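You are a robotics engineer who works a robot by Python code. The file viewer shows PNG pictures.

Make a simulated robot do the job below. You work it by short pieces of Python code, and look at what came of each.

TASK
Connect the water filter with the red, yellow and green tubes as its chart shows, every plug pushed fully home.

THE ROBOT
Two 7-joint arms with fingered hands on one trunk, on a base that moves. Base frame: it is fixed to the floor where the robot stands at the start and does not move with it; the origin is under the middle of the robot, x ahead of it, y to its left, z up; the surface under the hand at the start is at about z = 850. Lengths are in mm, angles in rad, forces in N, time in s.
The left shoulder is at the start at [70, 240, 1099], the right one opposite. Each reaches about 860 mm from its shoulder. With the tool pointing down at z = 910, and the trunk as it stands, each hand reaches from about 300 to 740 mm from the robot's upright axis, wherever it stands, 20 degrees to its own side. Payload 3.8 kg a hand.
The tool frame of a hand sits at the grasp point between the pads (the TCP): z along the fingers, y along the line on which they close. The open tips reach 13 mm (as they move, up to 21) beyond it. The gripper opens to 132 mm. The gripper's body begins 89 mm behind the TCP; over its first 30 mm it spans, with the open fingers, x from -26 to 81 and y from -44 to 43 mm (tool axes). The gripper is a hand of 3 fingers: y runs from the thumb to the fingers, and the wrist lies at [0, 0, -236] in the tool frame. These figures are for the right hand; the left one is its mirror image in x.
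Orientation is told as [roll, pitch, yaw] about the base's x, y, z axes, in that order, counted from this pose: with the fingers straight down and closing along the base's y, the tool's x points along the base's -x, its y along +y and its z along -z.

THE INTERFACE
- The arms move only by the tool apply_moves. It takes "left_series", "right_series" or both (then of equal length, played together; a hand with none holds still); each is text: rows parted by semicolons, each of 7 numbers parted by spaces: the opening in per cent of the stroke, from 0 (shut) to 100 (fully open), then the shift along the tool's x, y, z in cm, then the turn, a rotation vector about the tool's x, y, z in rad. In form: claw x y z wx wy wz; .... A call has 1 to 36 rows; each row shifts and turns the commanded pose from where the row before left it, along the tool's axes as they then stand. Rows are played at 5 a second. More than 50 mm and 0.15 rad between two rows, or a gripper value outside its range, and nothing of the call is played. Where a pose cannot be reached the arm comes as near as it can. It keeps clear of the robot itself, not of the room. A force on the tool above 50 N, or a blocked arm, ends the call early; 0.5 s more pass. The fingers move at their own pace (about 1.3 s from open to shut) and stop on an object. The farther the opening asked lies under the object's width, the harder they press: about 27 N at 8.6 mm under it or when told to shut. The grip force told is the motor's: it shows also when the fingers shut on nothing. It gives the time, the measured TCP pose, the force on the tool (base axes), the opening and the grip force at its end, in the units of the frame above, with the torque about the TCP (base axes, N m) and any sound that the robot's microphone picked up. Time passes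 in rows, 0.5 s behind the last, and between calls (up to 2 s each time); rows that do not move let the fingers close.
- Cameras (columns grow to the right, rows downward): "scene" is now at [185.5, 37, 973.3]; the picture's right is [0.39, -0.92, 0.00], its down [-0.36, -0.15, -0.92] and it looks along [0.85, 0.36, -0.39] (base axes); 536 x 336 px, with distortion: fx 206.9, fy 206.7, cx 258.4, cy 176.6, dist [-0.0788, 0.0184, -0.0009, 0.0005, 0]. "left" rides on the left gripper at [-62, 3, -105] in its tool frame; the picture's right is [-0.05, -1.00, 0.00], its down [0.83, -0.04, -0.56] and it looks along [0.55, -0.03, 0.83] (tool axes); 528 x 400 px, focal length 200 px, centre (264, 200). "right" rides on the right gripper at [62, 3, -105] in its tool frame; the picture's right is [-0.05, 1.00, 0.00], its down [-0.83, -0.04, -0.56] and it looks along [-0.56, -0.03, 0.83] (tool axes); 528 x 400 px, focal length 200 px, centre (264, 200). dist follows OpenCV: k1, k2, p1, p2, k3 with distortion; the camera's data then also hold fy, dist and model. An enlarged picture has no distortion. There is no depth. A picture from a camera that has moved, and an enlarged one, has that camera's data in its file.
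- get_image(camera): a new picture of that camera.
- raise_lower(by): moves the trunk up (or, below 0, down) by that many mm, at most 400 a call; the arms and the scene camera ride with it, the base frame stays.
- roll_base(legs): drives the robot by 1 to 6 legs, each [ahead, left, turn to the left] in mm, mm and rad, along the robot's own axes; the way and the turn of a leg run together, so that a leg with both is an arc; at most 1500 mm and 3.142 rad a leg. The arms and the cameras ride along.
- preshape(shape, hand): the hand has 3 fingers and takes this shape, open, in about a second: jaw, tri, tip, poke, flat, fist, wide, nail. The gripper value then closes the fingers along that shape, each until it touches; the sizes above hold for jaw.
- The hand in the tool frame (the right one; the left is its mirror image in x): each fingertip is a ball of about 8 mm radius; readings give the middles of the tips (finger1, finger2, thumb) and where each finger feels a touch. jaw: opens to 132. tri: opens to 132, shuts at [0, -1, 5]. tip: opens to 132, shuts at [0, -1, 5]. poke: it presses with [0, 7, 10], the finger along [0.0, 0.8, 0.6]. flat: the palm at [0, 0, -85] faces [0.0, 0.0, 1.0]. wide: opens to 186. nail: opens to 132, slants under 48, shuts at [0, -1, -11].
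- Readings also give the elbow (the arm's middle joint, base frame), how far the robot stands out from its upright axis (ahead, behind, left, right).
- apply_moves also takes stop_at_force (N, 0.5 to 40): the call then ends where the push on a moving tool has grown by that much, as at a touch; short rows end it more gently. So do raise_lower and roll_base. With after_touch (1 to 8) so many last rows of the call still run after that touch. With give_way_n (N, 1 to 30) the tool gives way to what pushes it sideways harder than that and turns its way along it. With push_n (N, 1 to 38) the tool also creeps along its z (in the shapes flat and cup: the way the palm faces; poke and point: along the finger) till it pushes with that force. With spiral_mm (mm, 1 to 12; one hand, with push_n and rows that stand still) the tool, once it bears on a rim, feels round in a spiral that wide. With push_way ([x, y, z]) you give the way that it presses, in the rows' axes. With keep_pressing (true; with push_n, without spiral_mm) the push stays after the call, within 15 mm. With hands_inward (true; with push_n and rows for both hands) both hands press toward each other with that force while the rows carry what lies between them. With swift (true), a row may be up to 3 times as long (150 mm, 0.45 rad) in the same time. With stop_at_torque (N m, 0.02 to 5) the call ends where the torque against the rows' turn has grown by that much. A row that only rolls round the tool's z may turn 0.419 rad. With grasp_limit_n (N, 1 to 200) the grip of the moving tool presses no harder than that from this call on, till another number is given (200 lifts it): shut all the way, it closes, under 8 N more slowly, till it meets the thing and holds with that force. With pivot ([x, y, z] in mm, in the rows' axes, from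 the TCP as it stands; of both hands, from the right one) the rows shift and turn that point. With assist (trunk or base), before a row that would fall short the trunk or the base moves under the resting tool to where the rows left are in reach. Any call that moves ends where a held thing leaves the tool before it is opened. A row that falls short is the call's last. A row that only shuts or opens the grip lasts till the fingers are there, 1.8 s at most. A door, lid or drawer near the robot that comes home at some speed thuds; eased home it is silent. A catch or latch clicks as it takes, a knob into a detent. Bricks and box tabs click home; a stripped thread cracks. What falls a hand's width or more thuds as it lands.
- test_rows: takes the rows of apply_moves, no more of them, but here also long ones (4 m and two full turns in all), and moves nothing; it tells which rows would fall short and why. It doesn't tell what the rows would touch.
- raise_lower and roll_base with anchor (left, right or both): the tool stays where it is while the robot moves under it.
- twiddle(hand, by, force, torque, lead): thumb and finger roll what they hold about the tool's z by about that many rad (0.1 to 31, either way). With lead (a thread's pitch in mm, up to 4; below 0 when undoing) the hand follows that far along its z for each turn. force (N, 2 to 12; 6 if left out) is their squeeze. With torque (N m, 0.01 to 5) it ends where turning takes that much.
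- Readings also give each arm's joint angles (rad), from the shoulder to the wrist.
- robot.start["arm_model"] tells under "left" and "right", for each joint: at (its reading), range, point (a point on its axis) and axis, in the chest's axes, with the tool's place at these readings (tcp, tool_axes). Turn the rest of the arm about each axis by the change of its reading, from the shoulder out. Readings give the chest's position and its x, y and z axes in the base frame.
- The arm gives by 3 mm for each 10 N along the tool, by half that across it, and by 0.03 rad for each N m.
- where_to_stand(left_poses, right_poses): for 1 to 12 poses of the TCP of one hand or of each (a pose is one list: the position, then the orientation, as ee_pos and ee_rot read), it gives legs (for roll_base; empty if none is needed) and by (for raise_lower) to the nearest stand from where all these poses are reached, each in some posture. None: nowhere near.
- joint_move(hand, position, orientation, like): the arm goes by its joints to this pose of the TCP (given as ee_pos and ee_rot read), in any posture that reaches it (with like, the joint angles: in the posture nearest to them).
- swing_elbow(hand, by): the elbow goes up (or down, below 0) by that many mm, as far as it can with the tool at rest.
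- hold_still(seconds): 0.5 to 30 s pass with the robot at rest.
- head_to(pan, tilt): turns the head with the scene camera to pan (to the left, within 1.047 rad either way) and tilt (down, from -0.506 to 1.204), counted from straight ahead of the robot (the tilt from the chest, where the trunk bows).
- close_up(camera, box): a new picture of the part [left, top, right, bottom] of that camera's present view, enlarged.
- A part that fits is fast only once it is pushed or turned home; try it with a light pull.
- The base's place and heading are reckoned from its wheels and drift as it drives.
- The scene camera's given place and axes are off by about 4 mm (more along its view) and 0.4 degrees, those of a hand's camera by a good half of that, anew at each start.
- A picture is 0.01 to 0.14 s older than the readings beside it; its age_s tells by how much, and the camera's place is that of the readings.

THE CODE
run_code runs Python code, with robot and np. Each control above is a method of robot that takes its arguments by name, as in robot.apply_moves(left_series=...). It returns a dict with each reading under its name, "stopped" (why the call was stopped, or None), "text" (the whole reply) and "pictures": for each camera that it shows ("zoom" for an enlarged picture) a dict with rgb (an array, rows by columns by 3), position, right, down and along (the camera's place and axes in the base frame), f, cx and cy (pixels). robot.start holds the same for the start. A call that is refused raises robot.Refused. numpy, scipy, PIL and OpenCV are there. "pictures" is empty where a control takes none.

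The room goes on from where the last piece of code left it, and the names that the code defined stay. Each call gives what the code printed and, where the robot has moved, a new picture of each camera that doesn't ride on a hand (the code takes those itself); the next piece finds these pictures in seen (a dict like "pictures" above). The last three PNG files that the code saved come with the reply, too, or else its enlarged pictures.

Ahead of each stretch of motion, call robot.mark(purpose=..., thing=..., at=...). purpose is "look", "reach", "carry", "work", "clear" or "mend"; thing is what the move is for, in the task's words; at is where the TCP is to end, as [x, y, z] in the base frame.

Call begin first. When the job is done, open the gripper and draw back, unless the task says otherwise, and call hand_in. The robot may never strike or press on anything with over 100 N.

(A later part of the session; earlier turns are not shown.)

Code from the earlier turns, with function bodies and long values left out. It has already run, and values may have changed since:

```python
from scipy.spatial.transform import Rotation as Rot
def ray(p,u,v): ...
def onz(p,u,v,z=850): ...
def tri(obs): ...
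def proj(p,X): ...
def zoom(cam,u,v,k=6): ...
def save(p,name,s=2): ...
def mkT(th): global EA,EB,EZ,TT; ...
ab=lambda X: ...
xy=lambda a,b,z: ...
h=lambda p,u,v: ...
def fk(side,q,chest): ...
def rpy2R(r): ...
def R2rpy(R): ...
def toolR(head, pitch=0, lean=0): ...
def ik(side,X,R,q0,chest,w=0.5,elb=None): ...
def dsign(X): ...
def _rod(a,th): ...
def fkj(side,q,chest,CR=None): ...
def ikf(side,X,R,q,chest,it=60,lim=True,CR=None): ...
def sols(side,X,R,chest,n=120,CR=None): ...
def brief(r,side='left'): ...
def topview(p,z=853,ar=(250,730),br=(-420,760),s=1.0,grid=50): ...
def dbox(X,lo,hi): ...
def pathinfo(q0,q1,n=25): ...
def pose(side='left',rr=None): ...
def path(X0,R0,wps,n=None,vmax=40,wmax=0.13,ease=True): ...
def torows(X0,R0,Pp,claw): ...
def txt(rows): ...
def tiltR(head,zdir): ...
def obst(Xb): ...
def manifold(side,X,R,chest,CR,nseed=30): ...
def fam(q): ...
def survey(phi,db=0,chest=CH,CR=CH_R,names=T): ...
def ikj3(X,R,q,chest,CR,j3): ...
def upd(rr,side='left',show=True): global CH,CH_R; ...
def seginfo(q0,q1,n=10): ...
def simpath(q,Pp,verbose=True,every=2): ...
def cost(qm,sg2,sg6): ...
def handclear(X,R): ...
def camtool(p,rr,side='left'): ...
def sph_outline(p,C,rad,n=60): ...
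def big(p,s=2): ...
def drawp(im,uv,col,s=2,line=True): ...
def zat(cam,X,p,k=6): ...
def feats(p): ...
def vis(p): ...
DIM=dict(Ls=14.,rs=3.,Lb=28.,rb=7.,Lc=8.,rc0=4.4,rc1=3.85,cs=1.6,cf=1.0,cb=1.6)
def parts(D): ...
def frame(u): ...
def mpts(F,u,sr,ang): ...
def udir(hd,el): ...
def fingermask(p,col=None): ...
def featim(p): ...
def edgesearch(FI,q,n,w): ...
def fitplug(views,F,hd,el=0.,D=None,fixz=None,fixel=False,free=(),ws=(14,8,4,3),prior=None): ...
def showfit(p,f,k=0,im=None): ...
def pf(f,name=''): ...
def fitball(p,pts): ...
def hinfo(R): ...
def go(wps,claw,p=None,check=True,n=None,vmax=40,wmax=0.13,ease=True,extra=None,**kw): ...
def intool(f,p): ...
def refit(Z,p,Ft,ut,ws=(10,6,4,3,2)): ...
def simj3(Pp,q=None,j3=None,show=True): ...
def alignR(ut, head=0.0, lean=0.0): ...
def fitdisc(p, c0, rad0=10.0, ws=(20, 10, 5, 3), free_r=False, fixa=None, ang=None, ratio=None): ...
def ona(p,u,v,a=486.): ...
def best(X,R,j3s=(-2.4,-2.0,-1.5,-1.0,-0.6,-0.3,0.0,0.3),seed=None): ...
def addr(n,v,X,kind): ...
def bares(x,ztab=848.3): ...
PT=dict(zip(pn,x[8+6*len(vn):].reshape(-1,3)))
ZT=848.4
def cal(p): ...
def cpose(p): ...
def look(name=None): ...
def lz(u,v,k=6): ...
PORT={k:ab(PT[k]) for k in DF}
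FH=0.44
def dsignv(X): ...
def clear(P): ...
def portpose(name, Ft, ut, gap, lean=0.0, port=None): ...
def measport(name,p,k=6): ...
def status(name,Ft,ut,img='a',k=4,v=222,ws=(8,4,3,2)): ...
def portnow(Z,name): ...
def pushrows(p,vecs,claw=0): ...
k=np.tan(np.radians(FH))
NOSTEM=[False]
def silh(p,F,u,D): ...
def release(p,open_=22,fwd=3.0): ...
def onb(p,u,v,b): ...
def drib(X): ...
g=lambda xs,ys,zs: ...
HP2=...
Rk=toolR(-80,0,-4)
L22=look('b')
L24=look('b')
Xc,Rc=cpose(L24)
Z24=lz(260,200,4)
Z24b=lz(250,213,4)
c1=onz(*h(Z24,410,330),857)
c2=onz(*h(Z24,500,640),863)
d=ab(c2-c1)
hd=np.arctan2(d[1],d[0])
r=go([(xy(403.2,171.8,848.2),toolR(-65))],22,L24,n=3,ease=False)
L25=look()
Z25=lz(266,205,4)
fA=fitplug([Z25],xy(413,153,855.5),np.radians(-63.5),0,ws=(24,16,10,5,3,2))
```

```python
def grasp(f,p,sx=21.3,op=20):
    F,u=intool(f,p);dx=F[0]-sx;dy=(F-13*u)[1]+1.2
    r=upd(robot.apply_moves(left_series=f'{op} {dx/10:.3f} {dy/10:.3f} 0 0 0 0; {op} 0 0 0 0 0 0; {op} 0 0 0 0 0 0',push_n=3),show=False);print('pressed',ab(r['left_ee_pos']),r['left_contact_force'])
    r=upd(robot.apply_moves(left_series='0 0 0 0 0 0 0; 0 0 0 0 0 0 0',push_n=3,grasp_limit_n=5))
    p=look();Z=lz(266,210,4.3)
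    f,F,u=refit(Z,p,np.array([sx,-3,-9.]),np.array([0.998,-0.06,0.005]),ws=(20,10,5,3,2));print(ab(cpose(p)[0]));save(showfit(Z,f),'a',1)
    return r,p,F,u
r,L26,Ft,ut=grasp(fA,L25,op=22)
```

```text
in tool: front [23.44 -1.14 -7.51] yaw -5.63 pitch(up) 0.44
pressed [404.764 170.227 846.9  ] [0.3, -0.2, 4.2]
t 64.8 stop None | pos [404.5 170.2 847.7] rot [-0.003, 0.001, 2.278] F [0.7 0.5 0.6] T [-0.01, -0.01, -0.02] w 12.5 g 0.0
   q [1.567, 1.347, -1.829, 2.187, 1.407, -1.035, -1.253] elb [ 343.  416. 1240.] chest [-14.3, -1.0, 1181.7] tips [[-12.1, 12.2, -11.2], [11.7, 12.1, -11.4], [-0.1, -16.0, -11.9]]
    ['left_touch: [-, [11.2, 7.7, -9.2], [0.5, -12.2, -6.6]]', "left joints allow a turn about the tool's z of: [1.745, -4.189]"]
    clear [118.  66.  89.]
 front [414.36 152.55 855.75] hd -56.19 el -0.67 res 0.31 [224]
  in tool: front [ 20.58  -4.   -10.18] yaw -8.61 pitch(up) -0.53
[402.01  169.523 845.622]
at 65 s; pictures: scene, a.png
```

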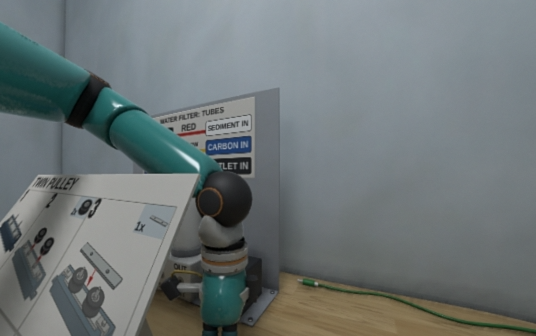

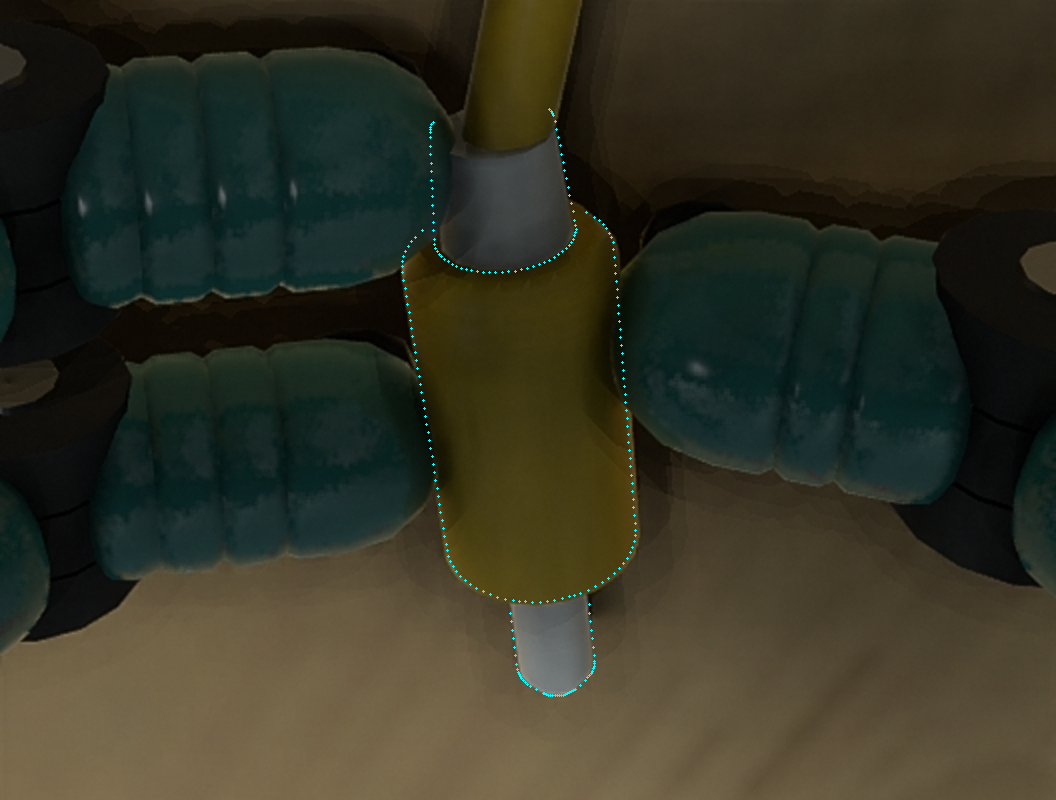

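```python
r=upd(robot.apply_moves(left_series='0 0 0 0 0 0 0; 0 0 0 0 0 0 0; 0 0 0 0 0 0 0',grasp_limit_n=6))
L26=look();Z=lz(266,210,4.3)
f,Ft,ut=refit(Z,L26,Ft,ut,ws=(16,8,5,3,2));print(ab(cpose(L26)[0]));save(showfit(Z,f),'a',1)
```

```text
t 65.7 stop None | pos [405.2 170.5 847.6] rot [-0.003, -0.001, 2.278] F [-0.5 -0.4  1.2] T [-0.03, -0.01, -0.01] w 7.4 g 5.8
   q [1.567, 1.347, -1.829, 2.185, 1.408, -1.035, -1.257] elb [ 343.  416. 1240.] chest [-14.4, -1.1, 1181.7] tips [[-11.9, 7.6, -11.9], [12.5, 10.8, -10.8], [-0.2, -14.8, -12.3]]
    ['left_touch: [[-7.0, 4.7, -8.9], [10.2, 6.2, -9.6], [0.2, -7.9, -11.8]]', "left joints allow a turn about the tool's z of: [1.745, -4.189]"]
    clear [119.  66.  90.]
 front [413.57 150.9  855.98] hd -63.40 el -0.88 res 0.29 [202]
  in tool: front [ 21.24  -2.27 -10.35] yaw -1.41 pitch(up) -0.68
[402.508 169.205 845.697]
at 66 s; pictures: scene, a.png
```

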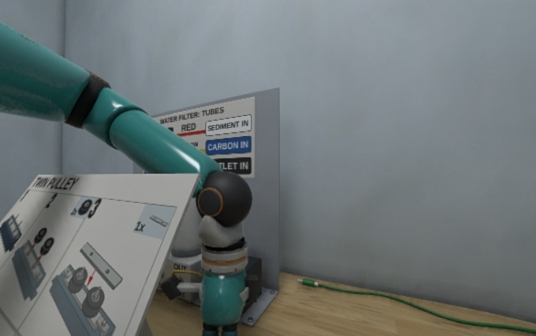

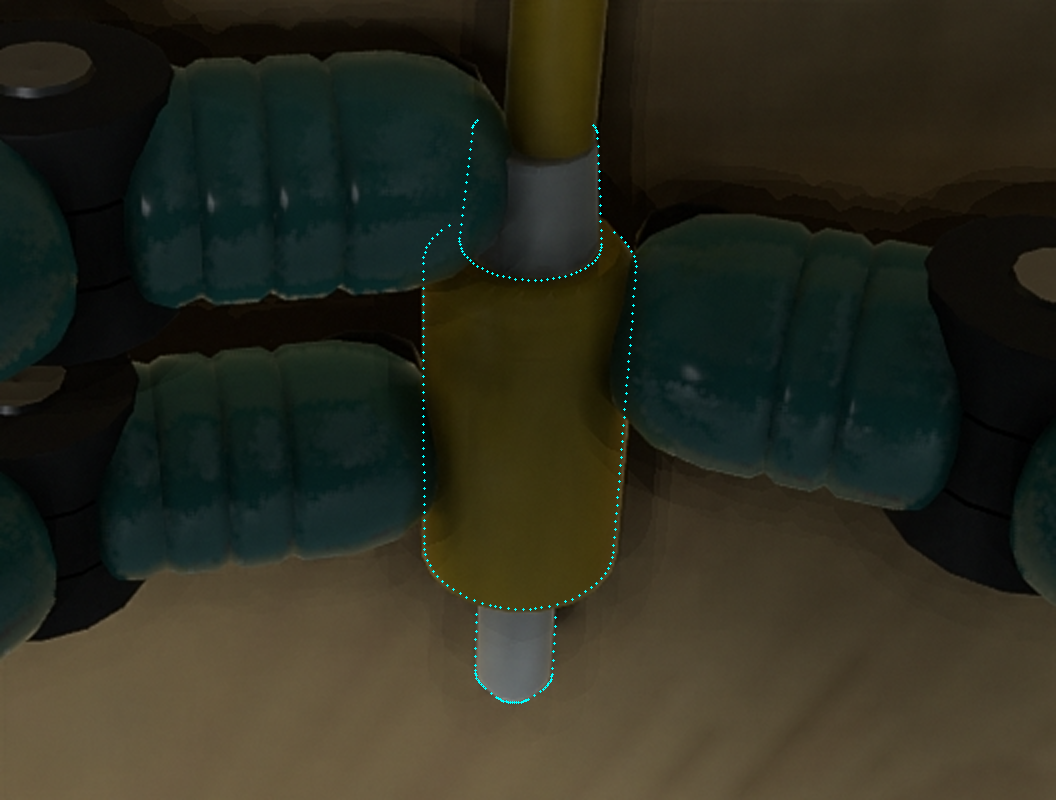

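```python
robot.mark(purpose="carry", thing="yellow tube's plug to SEDIMENT OUT", at=xy(460,343,884).round().tolist())
Fe=Ft+[0,-0.5,1.2];ue=np.array([1,-0.05,0.01]);ue/=np.linalg.norm(ue)
Xs,Rs=portpose('sedout',Fe,ue,14.3+10);print(ab(Xs),hinfo(Rs))
Xc,Rc=cpose(L26)
wps=[(Xc+[0,0,14],Rc),(xy(412,205,884),toolR(-48)),(xy(420,290,888),toolR(-14)),(Xs,Rs)]
Pp=path(Xc,Rc,wps,vmax=16,wmax=0.11);print(len(Pp),min(drib(X+HP2@R.T).min() for X,R in Pp));q,mc=simj3(Pp)
assert mc.min()>55
r=go(wps,0,L26,vmax=16,wmax=0.11)
L27,Z27,f27,Ft,ut=status('sedout',Fe,ue,k=3.5,v=225,ws=(14,8,4,3,2));pn_=portnow(Z27,'sedout')
save(L27,'b');save(zoom('right',292,265,4)['rgb'][::-1,::-1],'c')
```

```text
[436.131 340.933 883.303] head -2.42 pitch 0.57 lean(y up) -0.01
16 24.926108783820336
sim: end q [ 1.52  1.8  -1.83  2.05  1.62 -1.02 -0.82] err 0.0 clear [120.  65.  83.] hand 66 margin 0.29
t 69.3 stop None | pos [437.3 342.9 883.3] rot [0.0, 0.014, -2.921] F [ 0.2 -0.1  0.3] T [-0.01, 0.02, 0.01] w 6.8 g 5.5
   q [1.491, 1.792, -1.792, 2.046, 1.616, -1.026, -0.833] elb [ 231.  502. 1270.] chest [-14.4, -1.0, 1181.7] tips [[-11.9, 7.6, -11.9], [12.5, 10.8, -10.8], [-0.2, -14.8, -12.3]]
    ['left_touch: [[-5.9, 5.3, -11.2], [10.8, 4.9, -11.2], [-0.2, -8.4, -12.2]]', "left joints allow a turn about the tool's z of: [2.094, -3.84]"]
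    clear [178.  72. 115.]
 front [457.27 343.11 891.63] hd -0.05 el 2.26 res 0.18 [172]
  in tool: front [22.67 -2.48 -9.2 ] yaw -2.69 pitch(up) 1.64
  gap body-face 24.40 | tip: past face -10.10, left 0.19, up -0.47 | tool [434.6 341.7 882.2]
  port now [480.1  343.26 892.54] 0.07 84
at 69 s; pictures: scene, a.png, b.png, c.png
```

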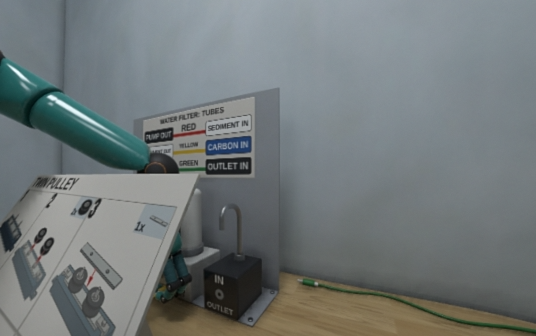

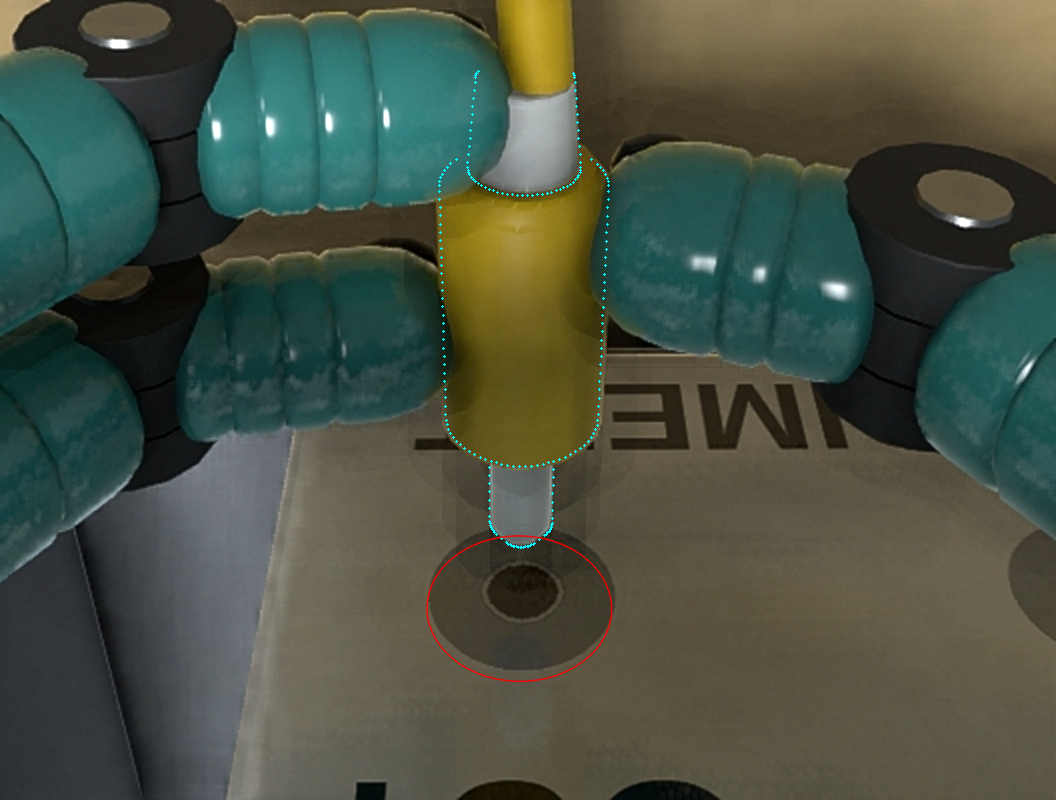

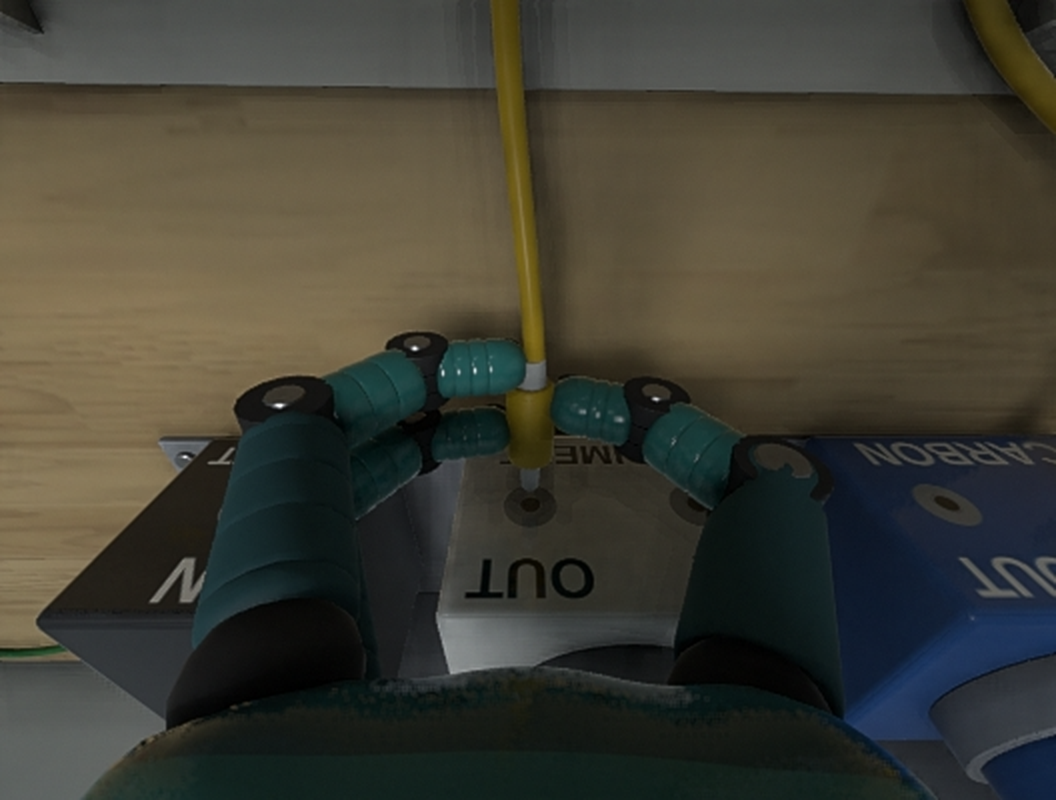

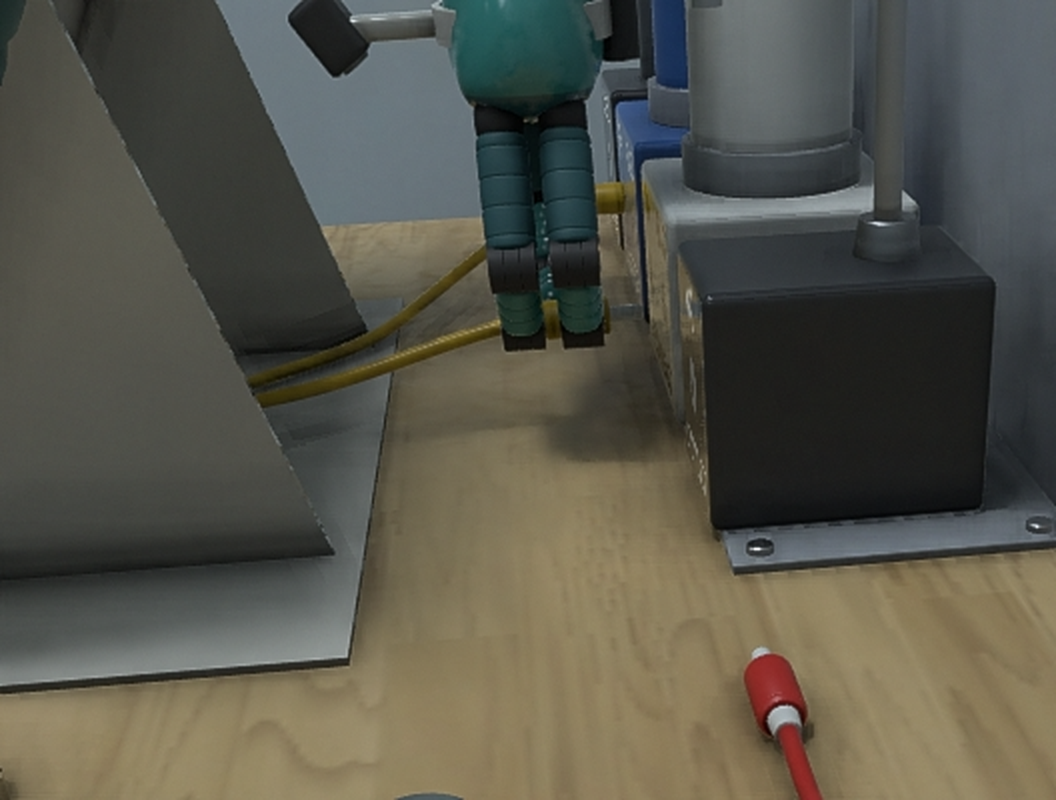

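```python
def enter(name,p,f,pn_,depth=5.5,gain=0.6):
    Xc,Rc=cpose(p);n=udir(np.radians(FH),0);tip=f['F']+DIM['Ls']*f['u'];tt=Rc.T@(tip-Xc)
    w=np.cross(f['u'],n);w=w-(1-gain)*(w@EB)*EB;R1_=Rot.from_rotvec(w).as_matrix()@Rc
    Pw=xy(*pn_);d0=(Pw-tip)@n;ds=[-(d0+3)/2,-3,-1,1,3,depth] if d0>7 else [-2.5,-1,1,3,depth]
    Pp=[(Pw+d*n-R1_@tt,R1_) for d in ds];rows=torows(Xc,Rc,Pp,0)
    r=upd(robot.apply_moves(left_series=txt(rows),stop_at_force=5),show=False);print('enter: stop',r['stopped'],'F',ab(r['left_contact_force']).round(1))
    NOSTEM[0]=True;PORT[name]=pn_
    F,u=Rc.T@(f['F']-Xc),Rc.T@f['u'];p2,Z2_,f2,F2,u2=status(name,F,u);NOSTEM[0]=False
    gap=(Pw-f2['F'])@n
    return p2,f2,F2,u2,gap,np.linalg.norm(F2-F),r
def home(name,p,F,u,gap,extra=10.):
    n=int(np.ceil((gap+extra)/2.6));st=(gap+extra)/n
    r=upd(robot.apply_moves(left_series=pushrows(p,[(st,st*k,0)]*n),stop_at_force=20,grasp_limit_n=14))
    NOSTEM[0]=True;out=status(name,F,u);NOSTEM[0]=False
    return (r,)+out
p,f,F,u,gap,slip,r=enter('sedout',L27,f27,pn_)
if gap<11 and slip<2.5:
    robot.mark(purpose="work", thing="push the yellow plug home in SEDIMENT OUT", at=xy(459,342,884).round().tolist())
    r,p,Z,f,F,u=home('sedout',p,F,u,gap)
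    save(zoom('right',282,262,6)['rgb'][::-1,::-1][50:300,100:430],'c',3.2)
```

```text
enter: stop None F [-1.6  0.   0.8]
 front [471.42 343.23 890.81] hd 0.91 el 2.42 res 0.22 [134]
  in tool: front [22.61 -2.72 -9.45] yaw -3.12 pitch(up) 3.27
  gap body-face 8.69 | tip: past face 5.61, left 0.15, up -1.12 | tool [448.6 341.4 881.7]
t 72.7 stop None | pos [461.3 342.1 884.3] rot [0.001, -0.022, -2.911] F [-19.3   0.9   3.3] T [0.06, -0.25, -0.01] w 5.4 g 13.8
   q [1.552, 1.712, -1.847, 1.915, 1.705, -1.052, -0.901] elb [ 254.  492. 1270.] chest [-18.5, -0.6, 1181.7] tips [[-11.8, 7.1, -10.8], [12.5, 10.8, -10.8], [0.2, -13.8, -12.7]]
    ['left_touch: [[-7.2, 5.2, -11.0], [11.6, 5.0, -11.5], [-0.5, -8.6, -12.0]]', "left joints allow a turn about the tool's z of: [2.094, -3.84]", 'heard: snap']
    clear [167.  86. 143.]
 front [481.08 343.51 893.08] hd 0.68 el 2.73 res 0.27 [118]
  in tool: front [ 21.07  -2.32 -11.51] yaw -2.84 pitch(up) 3.93
  gap body-face -0.98 | tip: past face 15.27, left 0.30, up 1.22 | tool [459.7 342.  882. ]
at 73 s; pictures: scene, a.png, c.png
```

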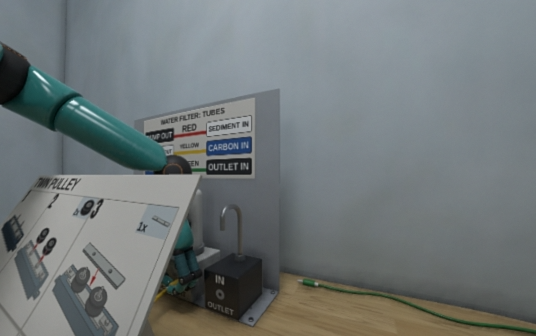

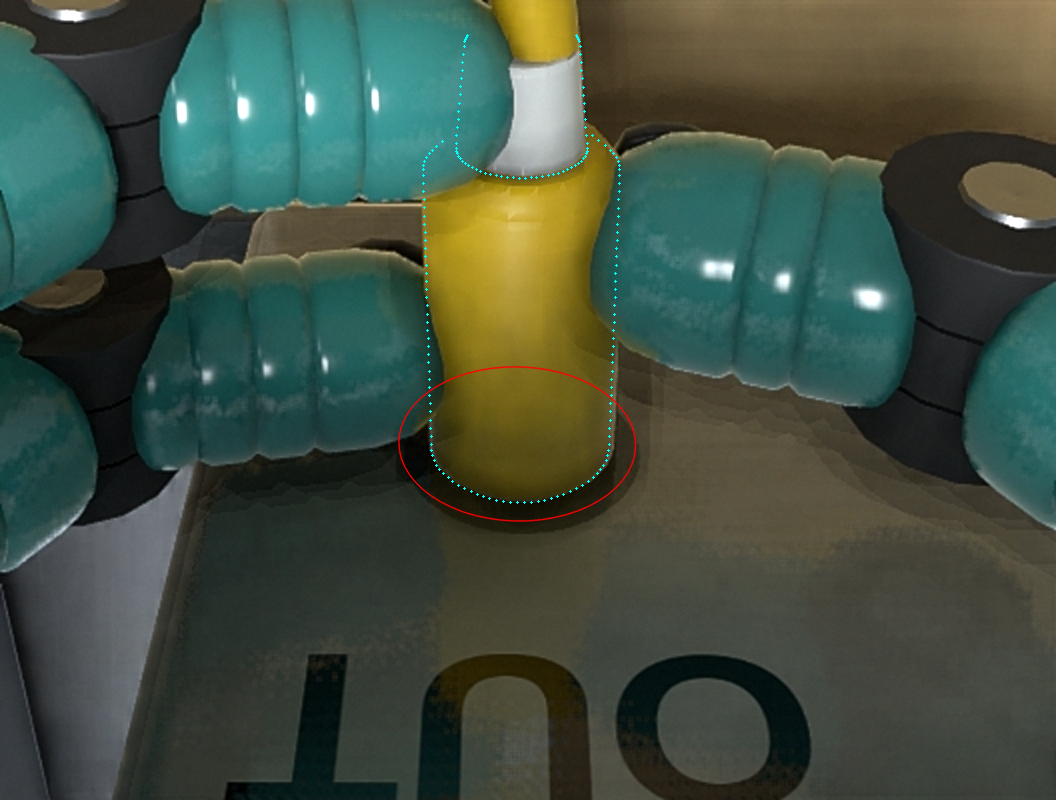

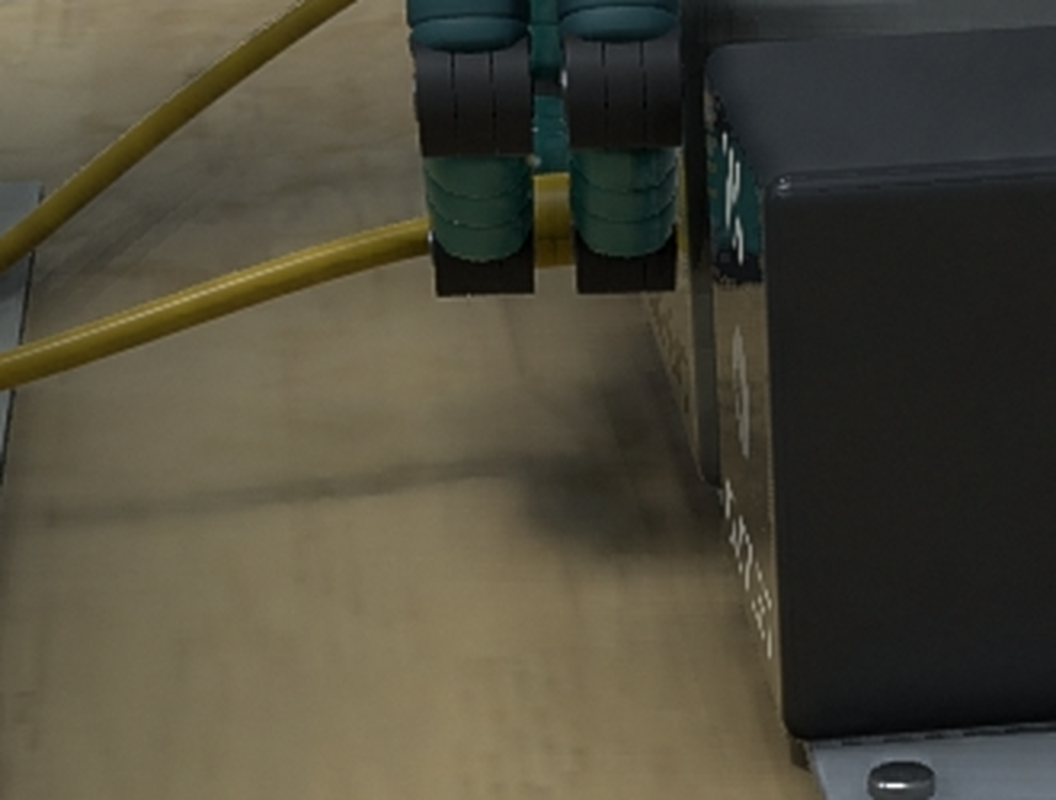

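```python
def ease(name,p,F,u,back):
    r=upd(robot.apply_moves(left_series=pushrows(p,[(-back*0.35,0,0),(-back*0.4,0,0),(-back*0.25,0,0)])),show=False);print('pull F',ab(r['left_contact_force']).round(1),[l for l in r['text'].split('\n') if 'heard' in l])
    NOSTEM[0]=True;out=status(name,F,u);NOSTEM[0]=False
    return out
robot.mark(purpose="work", thing="light pull on the yellow plug in SEDIMENT OUT", at=xy(458,342,884).round().tolist())
p,Z,f,F,u=ease('sedout',p,F,u,11.5)
HP3=np.vstack([g(np.linspace(-28,28,8),(-44,44),(-88,-120)),g((-28,28),np.linspace(-44,44,10),(-88,-120)),g((42,),(-8,8),(-95,-130)),g((-22,22),(-60,60),(-40,)),HP2[:160]])
def dfilter(X):
    X=np.atleast_2d(X)@TT.T
    cyl=lambda a,b,rr,z0,z1:np.hypot(np.maximum(np.hypot(X[:,0]-a,X[:,1]-b)-rr,0),np.maximum(np.maximum(z0-X[:,2],X[:,2]-z1),0))
    return np.min([cyl(481,243,5,1010,1045),dbox(X,[481,238,1035],[535,250,1060]),cyl(530,373,33,930,1092),cyl(530,523,33,930,1092),cyl(530,653,30,930,1050),dbox(X,[481,204,850],[585,695,932])],0)
def plan(p,wps,**kw):
    Xc,Rc=cpose(p);Pp=path(Xc,Rc,wps,**kw);print(len(Pp),'rows; rib',np.array([drib(X+HP2@R.T).min() for X,R in Pp]).round().min(),'filter',np.array([dfilter(X+HP3@R.T).min() for X,R in Pp]).round());return simj3(Pp)
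if abs((xy(*PORT['sedout'])-f['F'])@EA)<1.8:
    robot.mark(purpose="clear", thing="yellow plug in SEDIMENT OUT", at=xy(440,335,920).round().tolist())
    r=release(p,fwd=1.0);p=look();save(lz(266,222,3),'a')
    wps=[(xy(440,338,915),cpose(p)[1]),(xy(416,260,932),toolR(5)),(xy(420,170,930),toolR(25)),(xy(484,50,895),toolR(90))]
    q,mc=plan(p,wps,vmax=32,wmax=0.128)
```

```text
pull F [ 2.1  1.3 -0.2] []
 front [481.21 342.67 892.84] hd 1.07 el 2.21 res 0.27 [121]
  in tool: front [ 21.87  -2.55 -11.11] yaw -3.23 pitch(up) 2.87
  gap body-face -1.10 | tip: past face 15.40, left -0.44, up 0.85 | tool [459.1 340.9 882. ]
18 rows; rib 27.0 filter [  8.  20.  32.  21.  20.  24.  37.  53.  66.  79.  88.  97. 108. 119. 123. 125. 126. 126.]
sim: end q [ 1.79  0.99 -1.84  1.78  1.74 -1.08  1.34] err 0.0 clear [132.  85.  92.] hand 40 margin 0.28
at 75 s; pictures: scene, a.png
```

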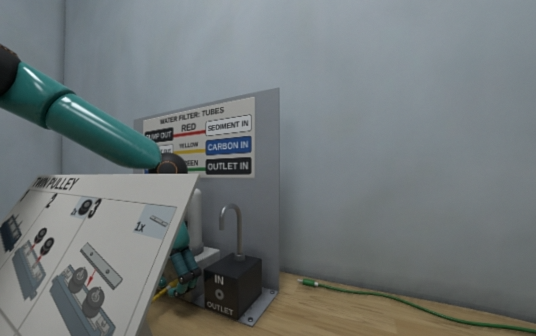

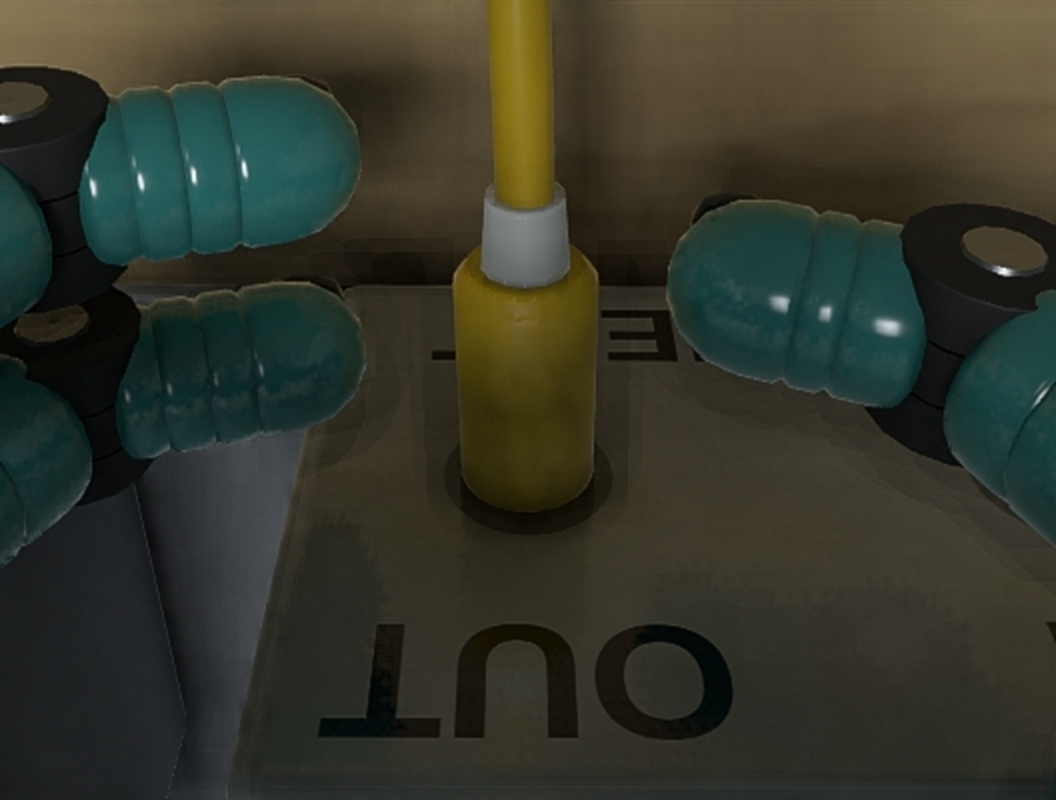

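```python
robot.mark(purpose="reach", thing="left plug of the red tube", at=xy(486,64,846).round().tolist())
wps[-1]=(xy(485,60,885),toolR(88.5))
r=go(wps,20,p,vmax=32,wmax=0.128)
L30=look('b');Z30=lz(266,178,5)
fR=fitplug([Z30],PT['red'],np.radians(90.6),ws=(12,6,4,3,2));pf(fR,'red');intool(fR,L30);save(showfit(Z30,fR),'a',1)
save(zoom('right',280,255,2.2)['rgb'][::-1,::-1],'c')
```

```text
t 78.7 stop None | pos [488.2  62.  885.1] rot [-0.004, -0.005, -1.325] F [-0.4 -0.7  0.4] T [0.0, 0.03, 0.03] w 26.8 g 0.0
   q [1.684, 1.026, -1.728, 1.782, 1.676, -1.143, 1.304] elb [ 396.  319. 1242.] chest [-15.9, -0.6, 1182.1] tips [[-12.2, 21.0, -11.6], [12.2, 21.5, -10.3], [0.1, -21.6, -12.3]]
    ["left joints allow a turn about the tool's z of: [4.189, -1.745]"]
    clear [115. 135. 168.]
red front [485.79  85.45 856.13] hd 90.63 el -0.74 res 0.21 [249]
  in tool: front [25.19 -0.99 27.98] yaw -1.84 pitch(up) -0.35
at 79 s; pictures: scene, b.png, a.png, c.png
```

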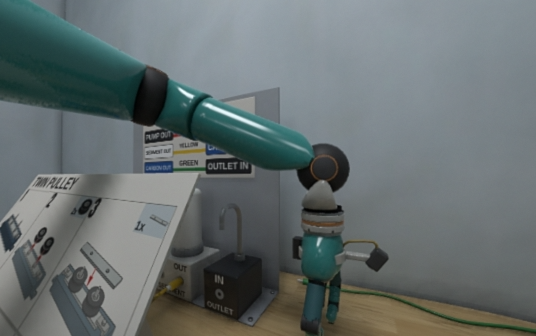

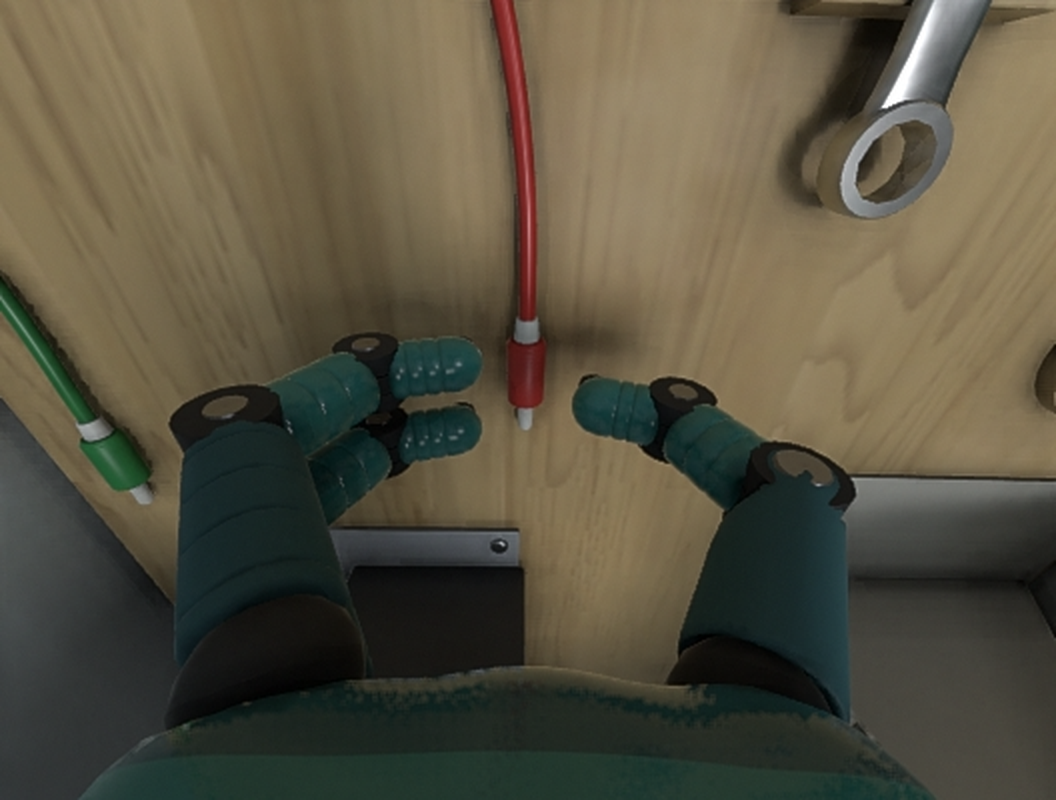

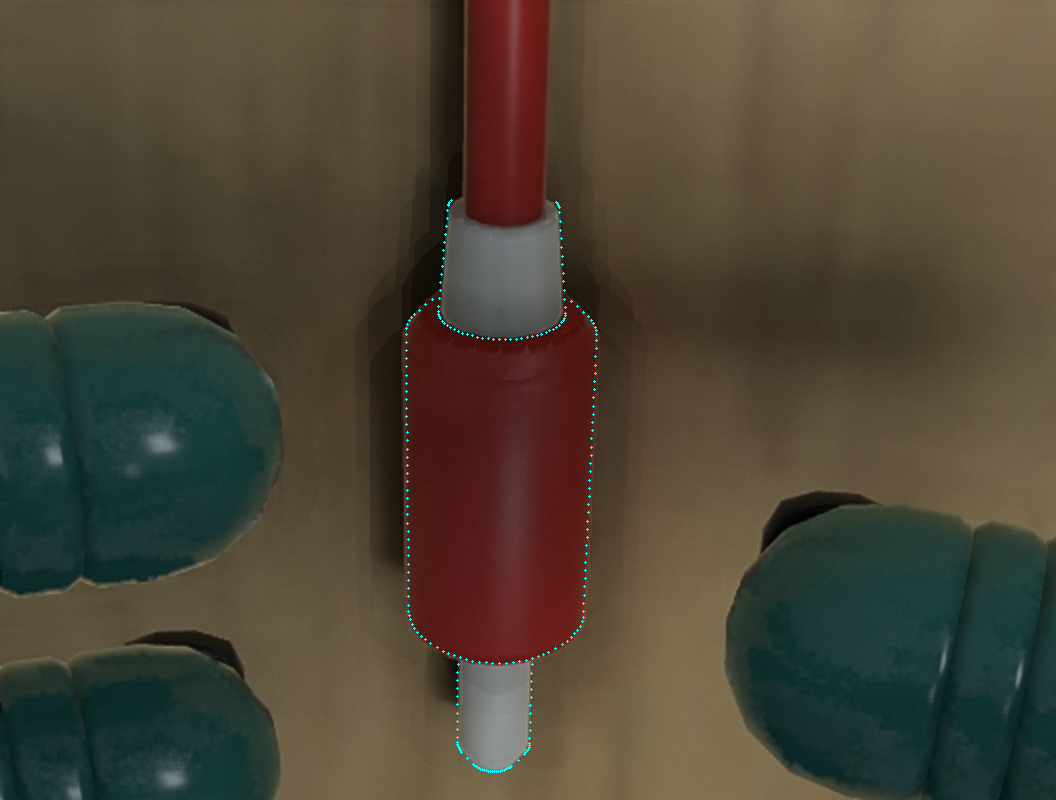

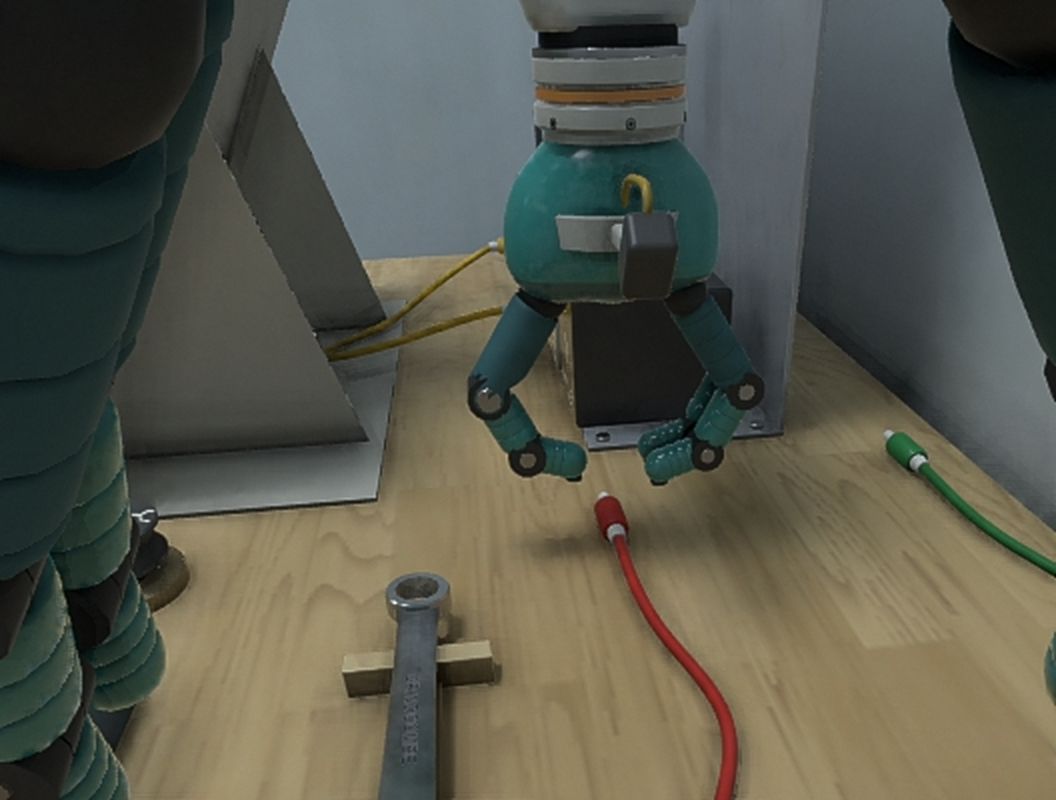

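```python
def lower(f,p,op=20,dyaw=-2.5,sx=21.3):
    hd=np.degrees(f['hd']);R=toolR(hd+dyaw);F=f['F'].copy();u=udir(f['hd'],0)
    X=F-13*u-R@np.array([sx-13,-1.2,0]);X[2]=ZT+0.8
    r=go([(X,R)],op,p,vmax=14)
    p=look();Z=lz(266,205,4);f2=fitplug([Z],f['F'],f['hd'],ws=(14,8,5,3,2));pf(f2);return r,p,f2
def grasp(f,p,sx=21.3,op=20):
    F,u=intool(f,p);dx=F[0]-sx;dy=(F-13*u)[1]+1.2
    r=upd(robot.apply_moves(left_series=f'{op} {dx/10:.3f} {dy/10:.3f} 0 0 0 0; {op} 0 0 0 0 0 0; {op} 0 0 0 0 0 0',push_n=3),show=False);print('pressed',ab(r['left_ee_pos']),r['left_contact_force'])
    r=upd(robot.apply_moves(left_series='0 0 0 0 0 0 0;'*4+'0 0 0 0 0 0 0',push_n=3,grasp_limit_n=6))
    p=look();Z=lz(266,210,4.3)
    f,F,u=refit(Z,p,np.array([sx,-3,-9.]),np.array([0.998,-0.06,0.005]),ws=(20,10,5,3,2));print(ab(cpose(p)[0]));save(showfit(Z,f),'a',1)
    return r,p,F,u
r,p,f=lower(fR,L30)
F,u=intool(f,p)
if abs(F[0]-21.3)<3 and abs(F[1]+1.5)<3:
    r,p,Ft,ut=grasp(f,p)
```

```text
t 79.8 stop None | pos [488.   63.7 851.4] rot [-0.001, 0.008, -1.335] F [-0.4  0.  -0.6] T [0.0, 0.0, -0.03] w 26.8 g 0.1
   q [1.637, 0.983, -1.768, 1.747, 1.625, -1.089, 1.304] elb [ 396.  310. 1226.] chest [-15.6, -0.3, 1181.3] tips [[-12.2, 21.0, -11.6], [12.2, 21.5, -10.3], [0.1, -21.6, -12.3]]
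    ["left joints allow a turn about the tool's z of: [4.189, -1.745]"]
    clear [102. 125. 167.]
 front [486.57  84.43 856.19] hd 90.66 el -0.49 res 0.24 [235]
  in tool: front [22.14 -2.24 -5.78] yaw -2.47 pitch(up) -0.77
  in tool: front [22.14 -2.24 -5.78] yaw -2.47 pitch(up) -0.77
pressed [488.336  65.669 850.   ] [0.2, 0.0, -0.6]
t 83.6 stop None | pos [488.5  64.4 847.2] rot [0.003, 0.007, -1.337] F [-0.  -0.1  3.4] T [-0.01, -0.02, 0.01] w 7.2 g 6.2
   q [1.627, 0.979, -1.77, 1.744, 1.616, -1.082, 1.306] elb [ 396.  313. 1222.] chest [-15.9, -0.5, 1181.3] tips [[-12.0, 6.9, -11.6], [12.1, 11.2, -11.0], [-0.4, -14.9, -11.8]]
    ['left_touch: [[-6.5, 5.1, -8.8], [11.2, 6.1, -12.2], [-0.3, -9.0, -9.4]]', "left joints allow a turn about the tool's z of: [4.189, -1.745]"]
    clear [100. 122. 167.]
 front [485.57  84.97 858.78] hd 88.75 el 1.97 res 0.21 [178]
  in tool: front [ 20.71  -1.65 -13.03] yaw -0.52 pitch(up) 1.66
[486.576  64.288 845.636]
at 84 s; pictures: scene, a.png
```

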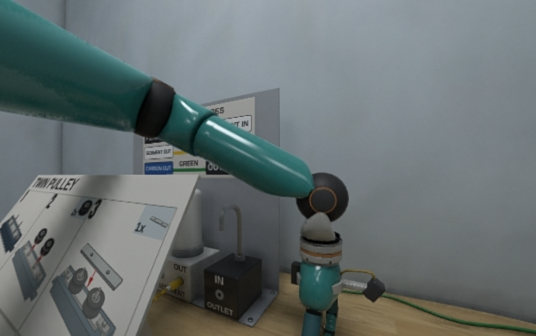

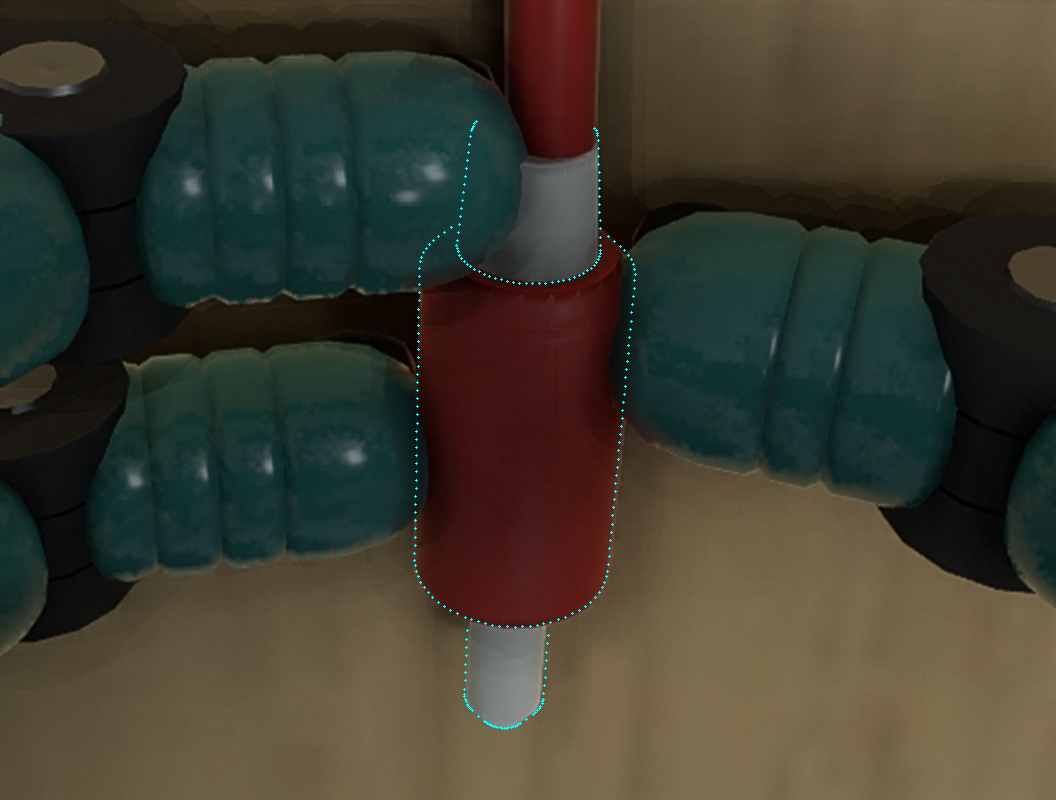

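```python
robot.mark(purpose="carry", thing="red tube's plug to PUMP OUT", at=xy(458,653,884).round().tolist())
Xc,Rc=cpose(p)
wps=[(Xc+[0,0,14],Rc),(xy(462,82,890),toolR(85))]
r=go(wps,0,p,vmax=14)
p=look();Z=lz(266,210,4.3)
f,Ft,ut=refit(Z,p,Ft,ut,ws=(16,8,5,3,2));save(showfit(Z,f),'a',1)
Zs_=zat('right',f['F'],robot.get_image(camera='right')['pictures']['right'],6);save(Zs_['rgb'][::-1,::-1],'c')
```

```text
t 85.0 stop None | pos [463.3  84.  889.9] rot [0.001, 0.001, -1.395] F [-0.3  0.2 -0.7] T [-0.03, 0.0, 0.0] w 6.1 g 4.1
   q [1.686, 1.108, -1.738, 1.918, 1.634, -1.138, 1.293] elb [ 382.  343. 1247.] chest [-15.7, -0.3, 1181.3] tips [[-12.0, 6.9, -11.6], [12.1, 11.2, -11.0], [-0.4, -14.9, -11.8]]
    ['left_touch: [[-4.5, 4.6, -10.5], [11.3, 6.0, -12.8], [0.6, -8.4, -10.1]]', "left joints allow a turn about the tool's z of: [4.189, -1.745]"]
    clear [121. 125. 149.]
 front [461.38 102.96 900.62] hd 86.08 el 2.85 res 0.24 [176]
  in tool: front [ 21.33  -1.92 -11.96] yaw -1.19 pitch(up) 2.88
at 86 s; pictures: scene, a.png, c.png
```

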